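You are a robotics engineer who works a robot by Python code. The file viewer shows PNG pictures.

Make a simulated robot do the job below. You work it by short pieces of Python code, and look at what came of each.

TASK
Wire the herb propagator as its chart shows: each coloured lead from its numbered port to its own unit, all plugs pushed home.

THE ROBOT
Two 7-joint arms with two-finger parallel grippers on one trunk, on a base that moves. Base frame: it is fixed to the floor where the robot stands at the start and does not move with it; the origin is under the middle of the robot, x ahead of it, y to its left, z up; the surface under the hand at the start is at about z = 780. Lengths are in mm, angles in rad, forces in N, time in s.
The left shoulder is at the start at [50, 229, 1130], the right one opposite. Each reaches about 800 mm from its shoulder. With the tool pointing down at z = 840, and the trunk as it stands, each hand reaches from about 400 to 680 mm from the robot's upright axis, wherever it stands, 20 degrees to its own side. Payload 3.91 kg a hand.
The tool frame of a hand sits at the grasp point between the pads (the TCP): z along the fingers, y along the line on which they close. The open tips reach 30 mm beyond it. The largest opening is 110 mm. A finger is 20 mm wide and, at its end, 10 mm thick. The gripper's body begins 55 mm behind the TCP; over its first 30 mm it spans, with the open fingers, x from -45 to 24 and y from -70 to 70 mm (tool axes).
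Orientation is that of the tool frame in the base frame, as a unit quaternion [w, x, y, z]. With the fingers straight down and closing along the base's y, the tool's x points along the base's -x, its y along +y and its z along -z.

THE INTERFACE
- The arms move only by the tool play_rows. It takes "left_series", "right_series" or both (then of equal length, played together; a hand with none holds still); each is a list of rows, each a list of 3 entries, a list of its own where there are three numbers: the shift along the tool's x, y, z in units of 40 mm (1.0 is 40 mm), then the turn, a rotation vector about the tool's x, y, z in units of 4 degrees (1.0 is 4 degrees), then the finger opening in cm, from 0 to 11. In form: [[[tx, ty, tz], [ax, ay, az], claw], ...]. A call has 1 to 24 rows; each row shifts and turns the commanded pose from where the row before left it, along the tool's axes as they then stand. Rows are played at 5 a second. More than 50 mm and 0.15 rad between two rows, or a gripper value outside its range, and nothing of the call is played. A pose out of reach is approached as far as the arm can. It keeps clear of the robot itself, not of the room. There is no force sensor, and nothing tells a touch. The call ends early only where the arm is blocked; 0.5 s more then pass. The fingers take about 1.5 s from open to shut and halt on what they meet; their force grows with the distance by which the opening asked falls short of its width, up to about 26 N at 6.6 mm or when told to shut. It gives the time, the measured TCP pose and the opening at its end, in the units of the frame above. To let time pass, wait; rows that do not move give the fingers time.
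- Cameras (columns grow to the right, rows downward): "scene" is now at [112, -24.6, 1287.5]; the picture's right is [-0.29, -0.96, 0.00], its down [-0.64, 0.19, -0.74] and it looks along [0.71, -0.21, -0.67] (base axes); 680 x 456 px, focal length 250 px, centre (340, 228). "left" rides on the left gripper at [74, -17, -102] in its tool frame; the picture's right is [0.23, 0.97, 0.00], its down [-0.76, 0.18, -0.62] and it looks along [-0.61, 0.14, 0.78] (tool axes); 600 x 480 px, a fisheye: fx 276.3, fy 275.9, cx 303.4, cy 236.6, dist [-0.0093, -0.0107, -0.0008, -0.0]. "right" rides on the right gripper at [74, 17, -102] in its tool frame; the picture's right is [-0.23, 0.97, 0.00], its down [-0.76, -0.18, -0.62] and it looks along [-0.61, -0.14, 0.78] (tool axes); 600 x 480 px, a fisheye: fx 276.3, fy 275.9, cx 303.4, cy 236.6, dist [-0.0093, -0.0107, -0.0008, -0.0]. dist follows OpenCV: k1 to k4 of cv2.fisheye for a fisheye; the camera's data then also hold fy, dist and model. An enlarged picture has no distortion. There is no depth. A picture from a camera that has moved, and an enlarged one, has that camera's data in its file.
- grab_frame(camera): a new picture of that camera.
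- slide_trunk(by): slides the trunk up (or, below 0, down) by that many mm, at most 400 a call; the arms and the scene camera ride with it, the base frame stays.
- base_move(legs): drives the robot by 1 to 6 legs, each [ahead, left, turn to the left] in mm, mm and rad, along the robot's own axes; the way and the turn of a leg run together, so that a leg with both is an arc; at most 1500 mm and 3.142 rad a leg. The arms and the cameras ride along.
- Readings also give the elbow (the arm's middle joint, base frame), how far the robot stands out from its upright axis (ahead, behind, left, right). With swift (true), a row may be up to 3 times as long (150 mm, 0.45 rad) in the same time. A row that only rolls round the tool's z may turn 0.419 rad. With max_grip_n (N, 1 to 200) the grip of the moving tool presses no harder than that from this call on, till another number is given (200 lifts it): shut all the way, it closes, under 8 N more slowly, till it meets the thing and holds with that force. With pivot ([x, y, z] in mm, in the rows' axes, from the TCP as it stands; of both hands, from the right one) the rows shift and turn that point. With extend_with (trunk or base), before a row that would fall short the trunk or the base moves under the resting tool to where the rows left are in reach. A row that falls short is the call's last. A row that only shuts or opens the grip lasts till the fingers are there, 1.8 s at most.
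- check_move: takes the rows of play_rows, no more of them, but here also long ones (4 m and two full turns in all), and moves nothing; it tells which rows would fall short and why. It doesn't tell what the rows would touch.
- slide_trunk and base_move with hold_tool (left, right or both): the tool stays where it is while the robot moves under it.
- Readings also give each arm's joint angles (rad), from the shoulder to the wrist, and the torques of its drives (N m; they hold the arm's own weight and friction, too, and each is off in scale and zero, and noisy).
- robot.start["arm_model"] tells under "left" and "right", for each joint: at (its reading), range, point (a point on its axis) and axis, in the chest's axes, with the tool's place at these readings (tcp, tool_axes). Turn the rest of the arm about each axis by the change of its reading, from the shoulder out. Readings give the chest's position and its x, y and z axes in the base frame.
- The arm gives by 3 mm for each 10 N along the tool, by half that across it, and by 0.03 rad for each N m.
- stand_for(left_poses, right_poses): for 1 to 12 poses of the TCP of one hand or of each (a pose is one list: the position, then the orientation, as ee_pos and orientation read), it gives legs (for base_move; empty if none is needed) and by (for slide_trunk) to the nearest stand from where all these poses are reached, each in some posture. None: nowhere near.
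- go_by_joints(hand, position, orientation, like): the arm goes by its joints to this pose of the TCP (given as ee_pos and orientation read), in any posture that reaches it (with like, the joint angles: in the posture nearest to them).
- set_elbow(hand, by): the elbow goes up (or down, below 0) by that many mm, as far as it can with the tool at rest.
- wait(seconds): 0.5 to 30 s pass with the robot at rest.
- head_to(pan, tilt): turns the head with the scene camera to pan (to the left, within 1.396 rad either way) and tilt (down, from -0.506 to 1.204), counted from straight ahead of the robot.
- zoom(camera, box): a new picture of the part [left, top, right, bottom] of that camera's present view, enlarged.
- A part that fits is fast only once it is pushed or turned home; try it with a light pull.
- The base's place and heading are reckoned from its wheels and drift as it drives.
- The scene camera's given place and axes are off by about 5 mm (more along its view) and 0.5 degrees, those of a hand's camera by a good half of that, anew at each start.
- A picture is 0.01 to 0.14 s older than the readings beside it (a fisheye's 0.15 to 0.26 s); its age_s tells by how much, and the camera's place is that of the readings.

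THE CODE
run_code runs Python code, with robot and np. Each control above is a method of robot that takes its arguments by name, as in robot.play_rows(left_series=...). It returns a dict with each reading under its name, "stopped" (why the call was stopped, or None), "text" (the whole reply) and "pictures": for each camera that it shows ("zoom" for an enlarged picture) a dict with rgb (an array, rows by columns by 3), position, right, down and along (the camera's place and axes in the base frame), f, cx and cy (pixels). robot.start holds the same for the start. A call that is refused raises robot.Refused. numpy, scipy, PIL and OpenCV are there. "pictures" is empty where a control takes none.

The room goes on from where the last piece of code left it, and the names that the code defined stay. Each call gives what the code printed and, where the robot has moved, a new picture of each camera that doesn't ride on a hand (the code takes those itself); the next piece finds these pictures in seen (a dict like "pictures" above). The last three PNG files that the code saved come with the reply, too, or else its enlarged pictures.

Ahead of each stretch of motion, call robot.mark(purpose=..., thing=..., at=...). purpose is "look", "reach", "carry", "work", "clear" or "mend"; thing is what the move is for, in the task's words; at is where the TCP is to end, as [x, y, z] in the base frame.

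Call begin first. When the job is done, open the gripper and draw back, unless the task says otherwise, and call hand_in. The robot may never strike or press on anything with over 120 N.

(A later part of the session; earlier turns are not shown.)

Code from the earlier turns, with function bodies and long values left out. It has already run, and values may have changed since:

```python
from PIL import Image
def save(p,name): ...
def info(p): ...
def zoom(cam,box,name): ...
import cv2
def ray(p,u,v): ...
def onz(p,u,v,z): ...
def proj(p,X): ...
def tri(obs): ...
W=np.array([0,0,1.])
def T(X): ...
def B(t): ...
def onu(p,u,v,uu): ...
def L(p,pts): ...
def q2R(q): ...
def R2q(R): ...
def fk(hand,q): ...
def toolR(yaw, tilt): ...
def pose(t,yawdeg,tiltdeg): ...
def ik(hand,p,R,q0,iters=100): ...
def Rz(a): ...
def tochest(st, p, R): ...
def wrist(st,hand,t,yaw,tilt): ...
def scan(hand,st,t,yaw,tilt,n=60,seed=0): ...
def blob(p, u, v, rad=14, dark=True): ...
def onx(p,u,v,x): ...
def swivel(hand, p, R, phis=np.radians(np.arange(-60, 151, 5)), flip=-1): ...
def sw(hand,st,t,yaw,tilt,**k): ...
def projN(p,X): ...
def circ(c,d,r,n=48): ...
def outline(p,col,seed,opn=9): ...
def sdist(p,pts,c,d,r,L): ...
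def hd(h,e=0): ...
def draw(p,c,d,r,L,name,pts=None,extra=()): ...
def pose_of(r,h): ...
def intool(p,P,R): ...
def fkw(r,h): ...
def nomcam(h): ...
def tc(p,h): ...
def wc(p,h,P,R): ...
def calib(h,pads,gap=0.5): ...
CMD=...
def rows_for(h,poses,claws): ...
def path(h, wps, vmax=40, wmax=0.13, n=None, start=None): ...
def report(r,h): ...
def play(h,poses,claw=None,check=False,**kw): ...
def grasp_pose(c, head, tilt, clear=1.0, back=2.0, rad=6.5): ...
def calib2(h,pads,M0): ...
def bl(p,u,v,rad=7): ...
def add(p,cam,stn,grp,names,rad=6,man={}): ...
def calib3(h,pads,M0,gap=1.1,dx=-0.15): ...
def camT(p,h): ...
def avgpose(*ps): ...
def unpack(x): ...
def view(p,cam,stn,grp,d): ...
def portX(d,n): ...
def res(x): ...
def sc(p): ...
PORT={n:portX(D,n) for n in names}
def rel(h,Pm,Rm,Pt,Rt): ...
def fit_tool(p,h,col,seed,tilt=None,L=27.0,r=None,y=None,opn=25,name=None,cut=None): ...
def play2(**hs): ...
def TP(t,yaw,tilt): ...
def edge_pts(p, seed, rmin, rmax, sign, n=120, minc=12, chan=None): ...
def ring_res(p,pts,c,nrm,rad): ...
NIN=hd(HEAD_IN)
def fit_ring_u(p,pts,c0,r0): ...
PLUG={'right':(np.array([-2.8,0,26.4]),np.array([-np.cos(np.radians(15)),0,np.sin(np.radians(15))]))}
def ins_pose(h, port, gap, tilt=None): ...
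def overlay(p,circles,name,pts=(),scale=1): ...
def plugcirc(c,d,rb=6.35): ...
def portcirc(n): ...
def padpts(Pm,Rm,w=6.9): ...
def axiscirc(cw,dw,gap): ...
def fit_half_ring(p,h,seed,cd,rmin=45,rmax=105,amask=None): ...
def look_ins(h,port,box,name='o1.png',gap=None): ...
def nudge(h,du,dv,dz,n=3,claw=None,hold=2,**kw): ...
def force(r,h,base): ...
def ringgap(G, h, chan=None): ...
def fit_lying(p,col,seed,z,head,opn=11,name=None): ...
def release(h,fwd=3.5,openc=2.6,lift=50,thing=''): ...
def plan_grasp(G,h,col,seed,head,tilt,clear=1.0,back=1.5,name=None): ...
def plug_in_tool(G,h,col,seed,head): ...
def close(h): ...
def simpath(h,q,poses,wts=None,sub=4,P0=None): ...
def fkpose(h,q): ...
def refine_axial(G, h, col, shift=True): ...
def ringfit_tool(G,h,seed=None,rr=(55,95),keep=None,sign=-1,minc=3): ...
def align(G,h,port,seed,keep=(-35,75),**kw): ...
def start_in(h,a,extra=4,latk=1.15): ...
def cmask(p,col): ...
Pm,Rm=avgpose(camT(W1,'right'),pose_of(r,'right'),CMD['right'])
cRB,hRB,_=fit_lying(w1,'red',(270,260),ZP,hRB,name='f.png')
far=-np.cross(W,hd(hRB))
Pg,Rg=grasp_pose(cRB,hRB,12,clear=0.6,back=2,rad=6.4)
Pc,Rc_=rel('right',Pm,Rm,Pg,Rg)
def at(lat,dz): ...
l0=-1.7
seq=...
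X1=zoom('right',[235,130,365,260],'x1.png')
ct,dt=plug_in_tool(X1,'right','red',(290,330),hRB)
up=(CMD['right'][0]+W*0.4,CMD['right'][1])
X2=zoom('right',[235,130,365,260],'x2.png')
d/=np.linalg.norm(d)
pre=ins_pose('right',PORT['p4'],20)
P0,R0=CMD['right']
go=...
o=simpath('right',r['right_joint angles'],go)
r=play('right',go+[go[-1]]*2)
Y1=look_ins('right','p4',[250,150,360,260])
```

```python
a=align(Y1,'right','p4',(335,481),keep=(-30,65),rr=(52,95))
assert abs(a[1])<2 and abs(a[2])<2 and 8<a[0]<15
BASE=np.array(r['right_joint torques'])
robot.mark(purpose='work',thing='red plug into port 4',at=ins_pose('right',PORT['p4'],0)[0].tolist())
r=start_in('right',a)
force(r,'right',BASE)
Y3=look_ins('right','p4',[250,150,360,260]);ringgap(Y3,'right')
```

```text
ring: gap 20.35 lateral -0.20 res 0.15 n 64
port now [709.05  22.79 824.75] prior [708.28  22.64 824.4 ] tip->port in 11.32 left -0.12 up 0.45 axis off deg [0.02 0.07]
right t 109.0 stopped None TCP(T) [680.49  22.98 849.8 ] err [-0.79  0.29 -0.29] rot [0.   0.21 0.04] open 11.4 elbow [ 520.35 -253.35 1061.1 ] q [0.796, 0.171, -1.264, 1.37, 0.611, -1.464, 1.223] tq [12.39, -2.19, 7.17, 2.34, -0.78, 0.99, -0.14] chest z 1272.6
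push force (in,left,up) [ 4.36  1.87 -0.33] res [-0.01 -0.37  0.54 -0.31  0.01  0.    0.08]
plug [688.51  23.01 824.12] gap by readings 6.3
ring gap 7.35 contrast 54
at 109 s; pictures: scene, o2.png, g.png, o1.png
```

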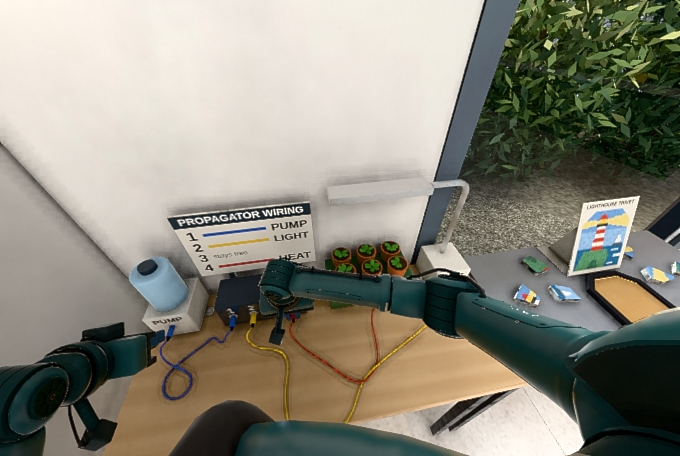

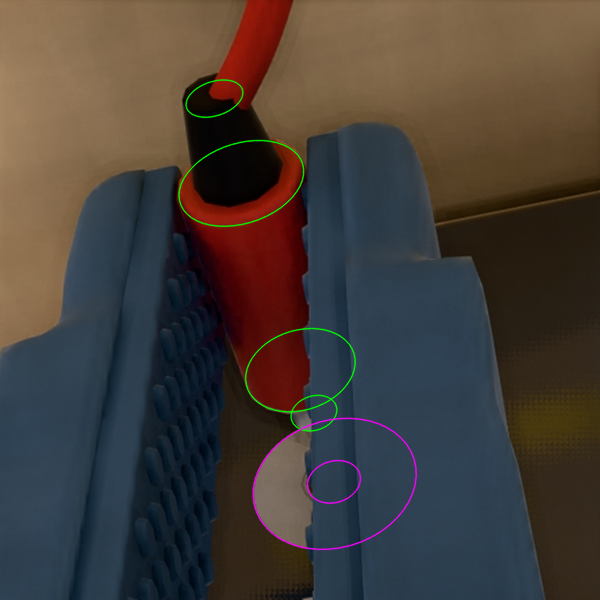

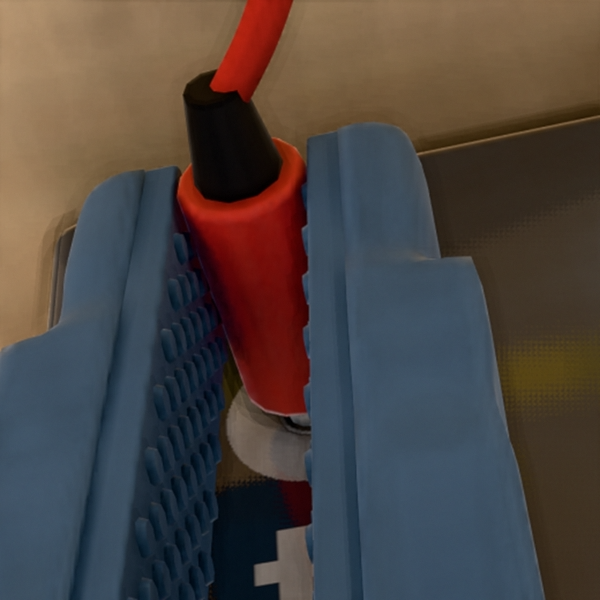

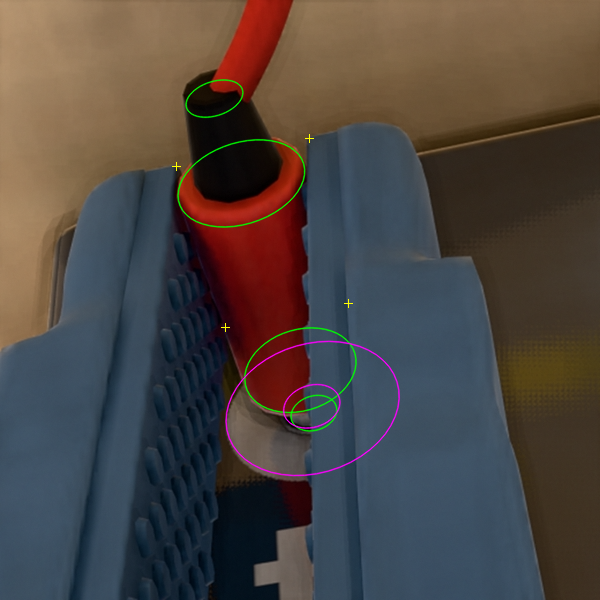

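```python
r=nudge('right',16.5,-0.3,0.3,n=4)
F=force(r,'right',BASE)
Y4=look_ins('right','p4',[250,150,360,260],gap=0,name='o1.png');g=ringgap(Y4,'right')
if g<1.0:
    r=nudge('right',-14.5,0.3,0,n=3)
    force(r,'right',BASE)
    Y5=look_ins('right','p4',[250,150,360,260],gap=0,name='o2.png');ringgap(Y5,'right')
```

```text
right t 110.3 stopped None TCP(T) [687.7   22.27 850.5 ] err [-10.08  -0.01   0.11] rot [ 0.15  1.81 -0.22] open 11.4 elbow [ 525.78 -247.19 1066.4 ] q [0.82, 0.155, -1.265, 1.312, 0.656, -1.452, 1.189] tq [19.17, 1.25, 12.13, 0.56, -3.83, 2.96, -0.2] chest z 1271.7
push force (in,left,up) [21.59  4.77 -1.84] res [-0.41  0.6   2.09 -0.17  0.04  0.02  0.07]
plug [694.69  22.49 824.44] gap by readings 0.1
ring gap 0.55 contrast 41
right t 111.4 stopped None TCP(T) [685.94  23.32 849.7 ] err [ 2.66  0.64 -0.69] rot [ 0.08 -0.14  0.03] open 11.4 elbow [ 523.94 -249.11 1062.6 ] q [0.808, 0.166, -1.272, 1.349, 0.614, -1.45, 1.222] tq [10.24, -3.31, 5.39, 3.19, 0.26, 0.5, -0.1] chest z 1273.0
push force (in,left,up) [-1.22  1.4   0.12] res [ 0.16 -0.42 -0.09 -0.24  0.    0.01  0.11]
plug [695.12  23.64 824.31] gap by readings -0.3
ring gap 1.05 contrast 43
at 111 s; pictures: scene, o1.png, g.png, o2.png
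```

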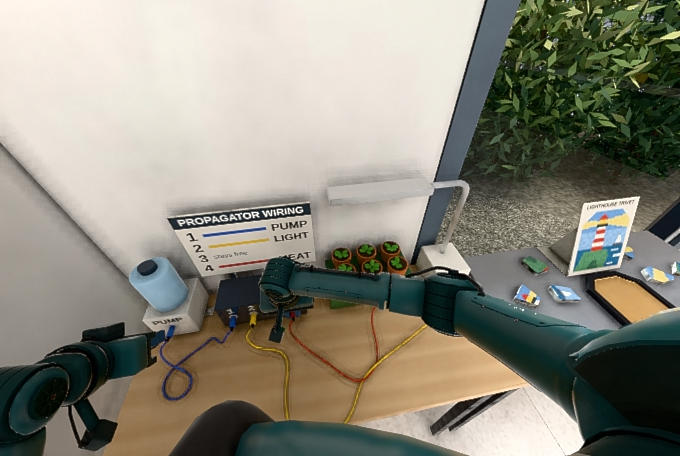

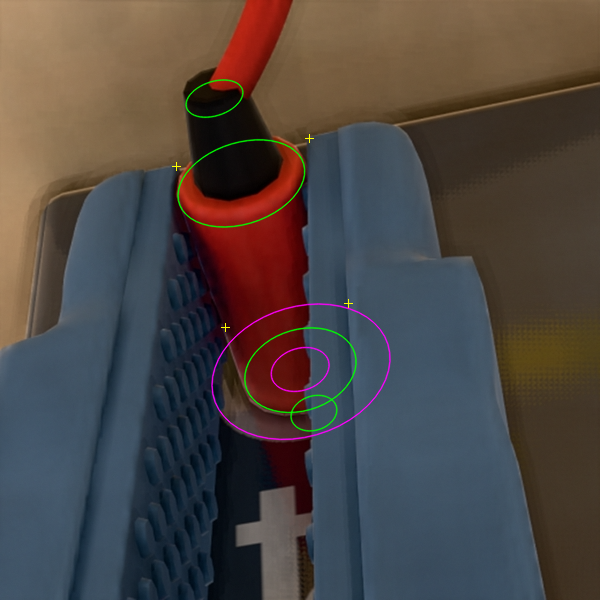

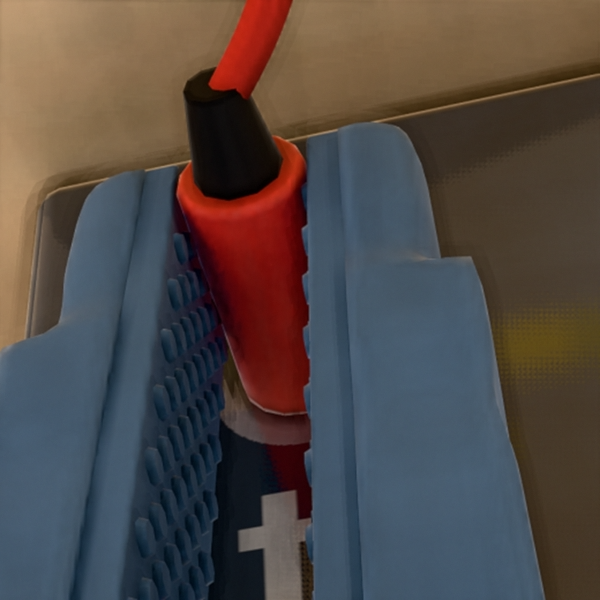

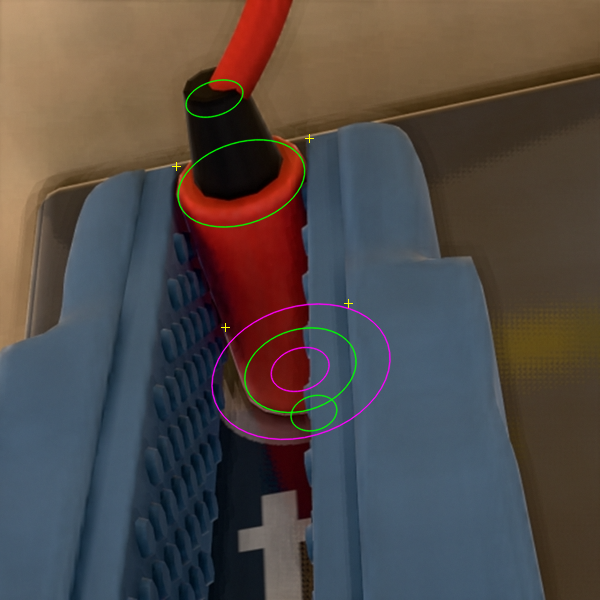

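```python
r=nudge('right',-2.5,0,0,n=1)
force(r,'right',BASE)
Y5=look_ins('right','p4',[250,150,360,260],gap=0,name='o2.png');ringgap(Y5,'right')
```

```text
right t 112.1 stopped None TCP(T) [685.65  23.26 849.5 ] err [ 4.87  0.56 -0.89] rot [ 0.03 -0.61  0.05] open 11.4 elbow [ 522.63 -251.13 1062.1 ] q [0.805, 0.171, -1.274, 1.36, 0.606, -1.447, 1.227] tq [8.18, -3.52, 4.31, 4.21, 1.06, -0.32, -0.08] chest z 1273.0
push force (in,left,up) [-6.93 -0.82  2.39] res [-0.24 -0.34 -0.33  0.09 -0.02  0.    0.08]
plug [694.57  23.05 823.6 ] gap by readings 0.2
ring gap 1.25 contrast 40
at 112 s; pictures: scene, g.png, o2.png
```

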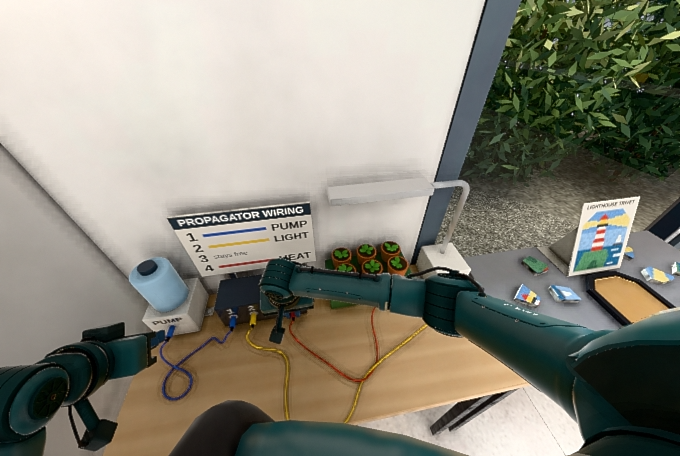

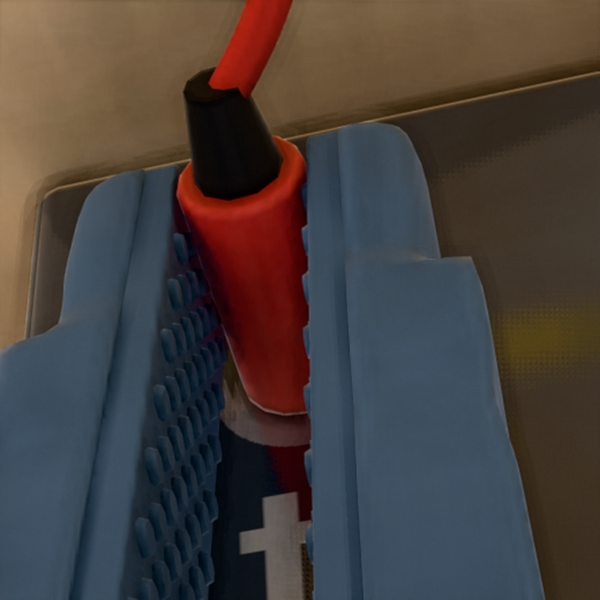

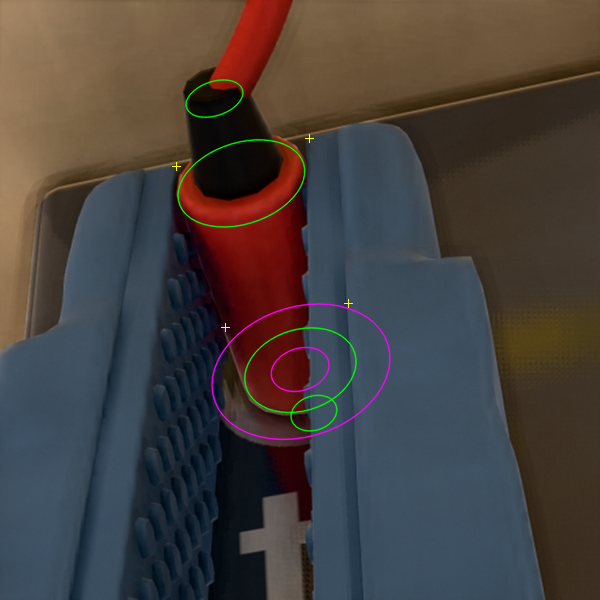

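```python
P0,R0=CMD['right'];n=(P0+NIN*5.2,R0)
fin=TP([560,-400,990],0,25)
go=path('right',[(n[0]-R0[:,2]*48-NIN*5,R0),TP([615,-120,965],0,18),fin],vmax=38,start=n)
o=simpath('right',r['right_joint angles'],go);print(len(go),o[-1])
seq=[n,n]+go
play('right',seq,check=True)
cl=[0,2.6,2.6,2.6,2.6]+list(np.linspace(3.5,11,len(seq)-5))
robot.mark(purpose='clear',thing='red plug in port 4',at=fin[0].tolist())
r=play2(right=(seq+[seq[-1]]*2,cl),left=([],[2.6]*5+cl[5:]))
Z1=zoom('scene',[140,280,320,400],'z1.png')
Z2=zoom('scene',[320,235,490,349],'z2.png')
Z3=zoom('scene',[110,170,550,456],'z3.png')
```

```text
15 (array([ 0.5 ,  1.91, -1.17,  2.37,  0.81, -0.64,  1.09]), array([ 292.81, -542.74, 1349.54]))
17 every row is in reach
right t 116.3 stopped None TCP(T) [ 564.26 -400.33  991.5 ] err [ 4.26 -0.33  1.5 ] rot [ 0.23 -0.11 -0.17] open 109.8 elbow [ 288.76 -545.18 1342.3 ] q [0.527, 1.888, -1.192, 2.358, 0.806, -0.656, 1.082] tq [2.74, 7.73, 5.61, 0.58, -0.13, 0.38, -0.14] chest z 1274.9
left t 116.3 stopped None TCP(T) [591.75 264.92 986.4 ] err [ 1.75 -0.08  1.4 ] rot [ 0.2  -0.12  0.15] open 109.9 elbow [210.99 292.05 977.3 ] q [-0.14, 0.26, -0.005, 2.353, 0.241, -1.485, 0.096] tq [5.85, 2.28, 0.89, 5.97, -0.09, 0.55, 0.1] chest z 1274.9
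at 116 s; pictures: scene, z1.png, z2.png, z3.png
```

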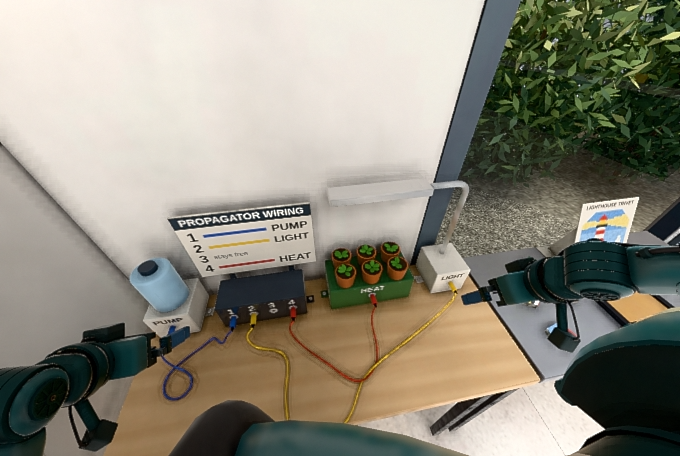

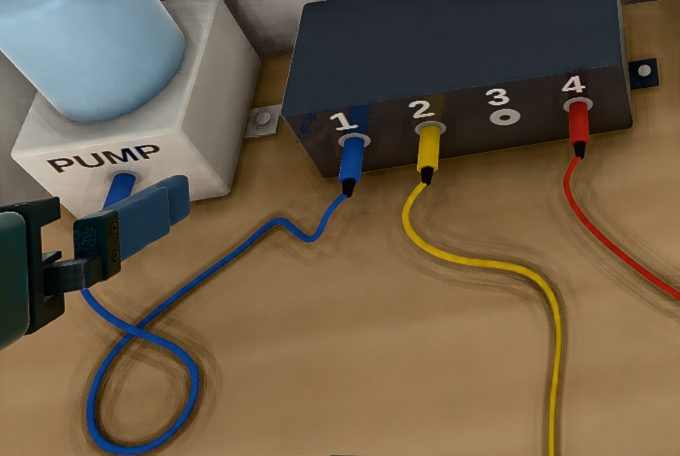

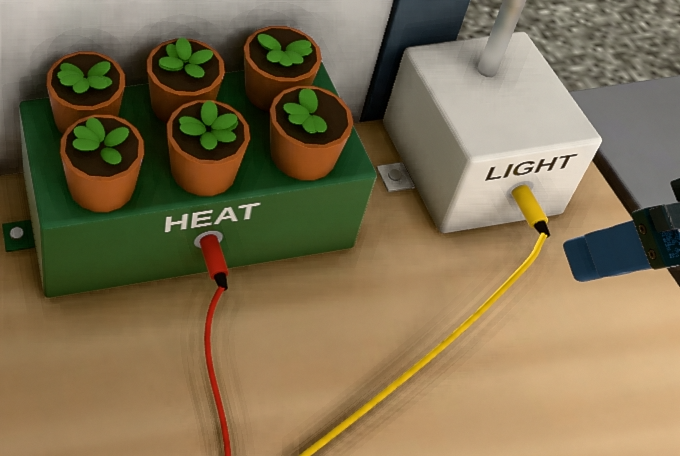

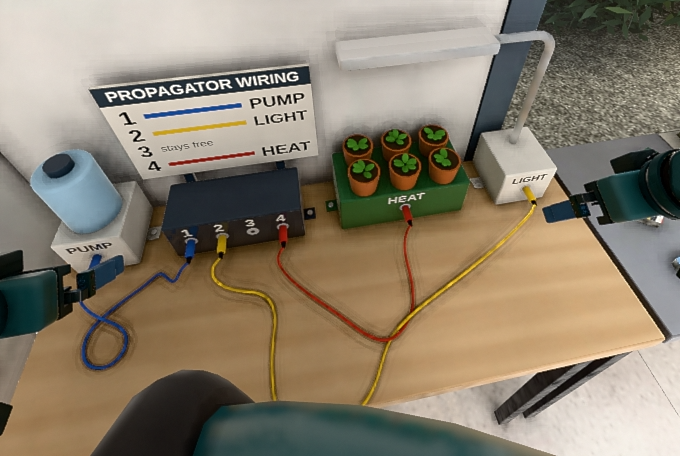

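```python
tiles=[]
for h,names_ in (('left',['pump','p1','p2','p4']),('right',['heat','light'])):
    fr=robot.grab_frame(camera=h)['pictures'][h];w=wc(fr,h,*pose_of(r,h))
    for n in names_:
        u,v=proj(w,PORT[n]-NIN*12);print(n,u,v)
        z=zoom(h,[u-28,v-28,u+28,v+28],'x.png');tiles.append(cv2.resize(np.asarray(z['rgb']).astype(np.uint8),(400,400))[::-1,::-1])
Image.fromarray(np.vstack([np.hstack(tiles[:3]),np.hstack(tiles[3:])])).save('hands.png')
tiles=[];fr=sc(robot.grab_frame(camera='scene')['pictures']['scene'])
for n in ['pump','p1','p2','p4','heat','light']:
    u,v=proj(fr,PORT[n]-NIN*12);z=zoom('scene',[u-24,v-16,u+24,v+16],'x.png');tiles.append(cv2.resize(np.asarray(z['rgb']).astype(np.uint8),(450,302)))
Image.fromarray(np.vstack([np.hstack(tiles[:3]),np.hstack(tiles[3:])])).save('sc.png')
import os;os.remove('x.png')
```

```text
pump 358.79427417851673 108.7879618414597
p1 223.545660627911 81.33397186733205
p2 180.33024299125663 77.66155360903616
p4 109.32502743086053 77.61701290501168
heat 469.3872497437567 131.71046028791864
light 291.72165105096605 155.93853404151196
at 116 s; pictures: hands.png, sc.png
```

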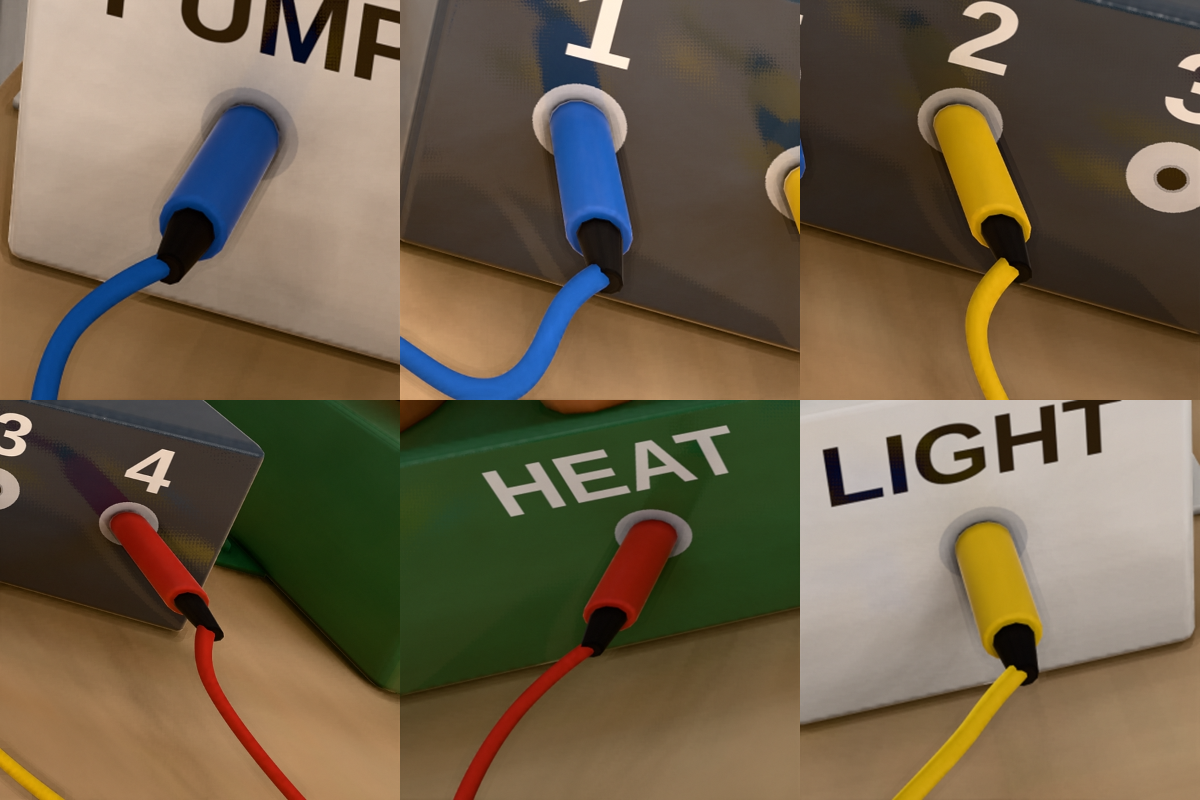

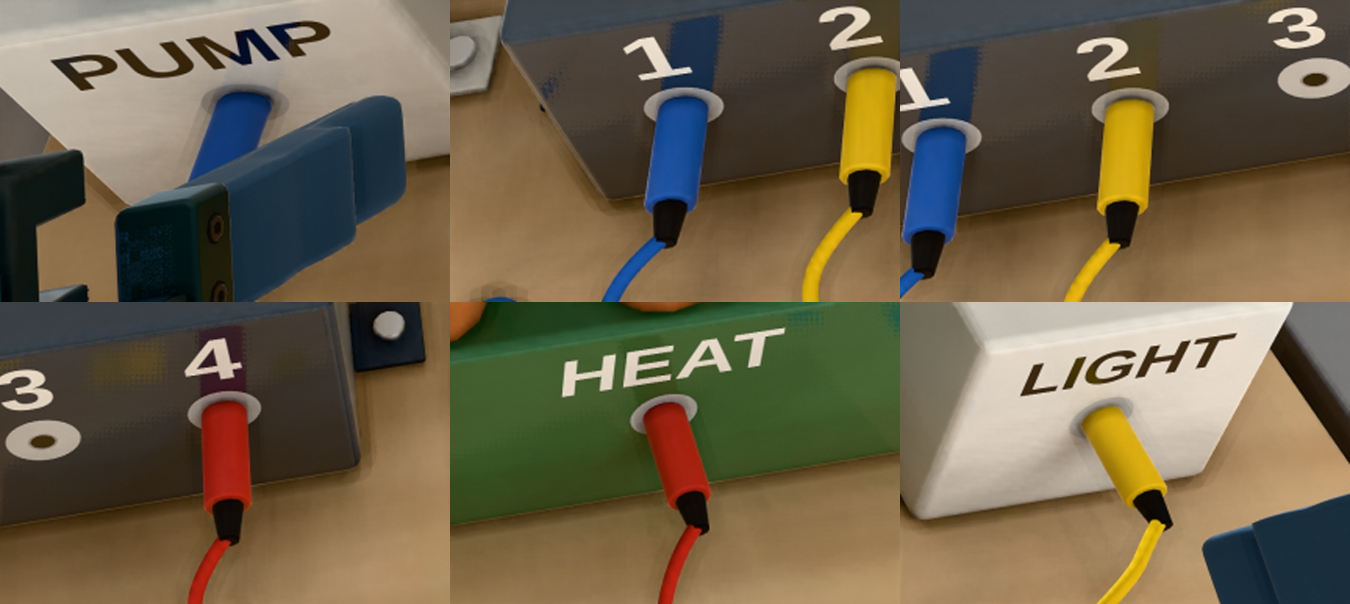

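Request:
hand_in()

```text
Handed in.
```

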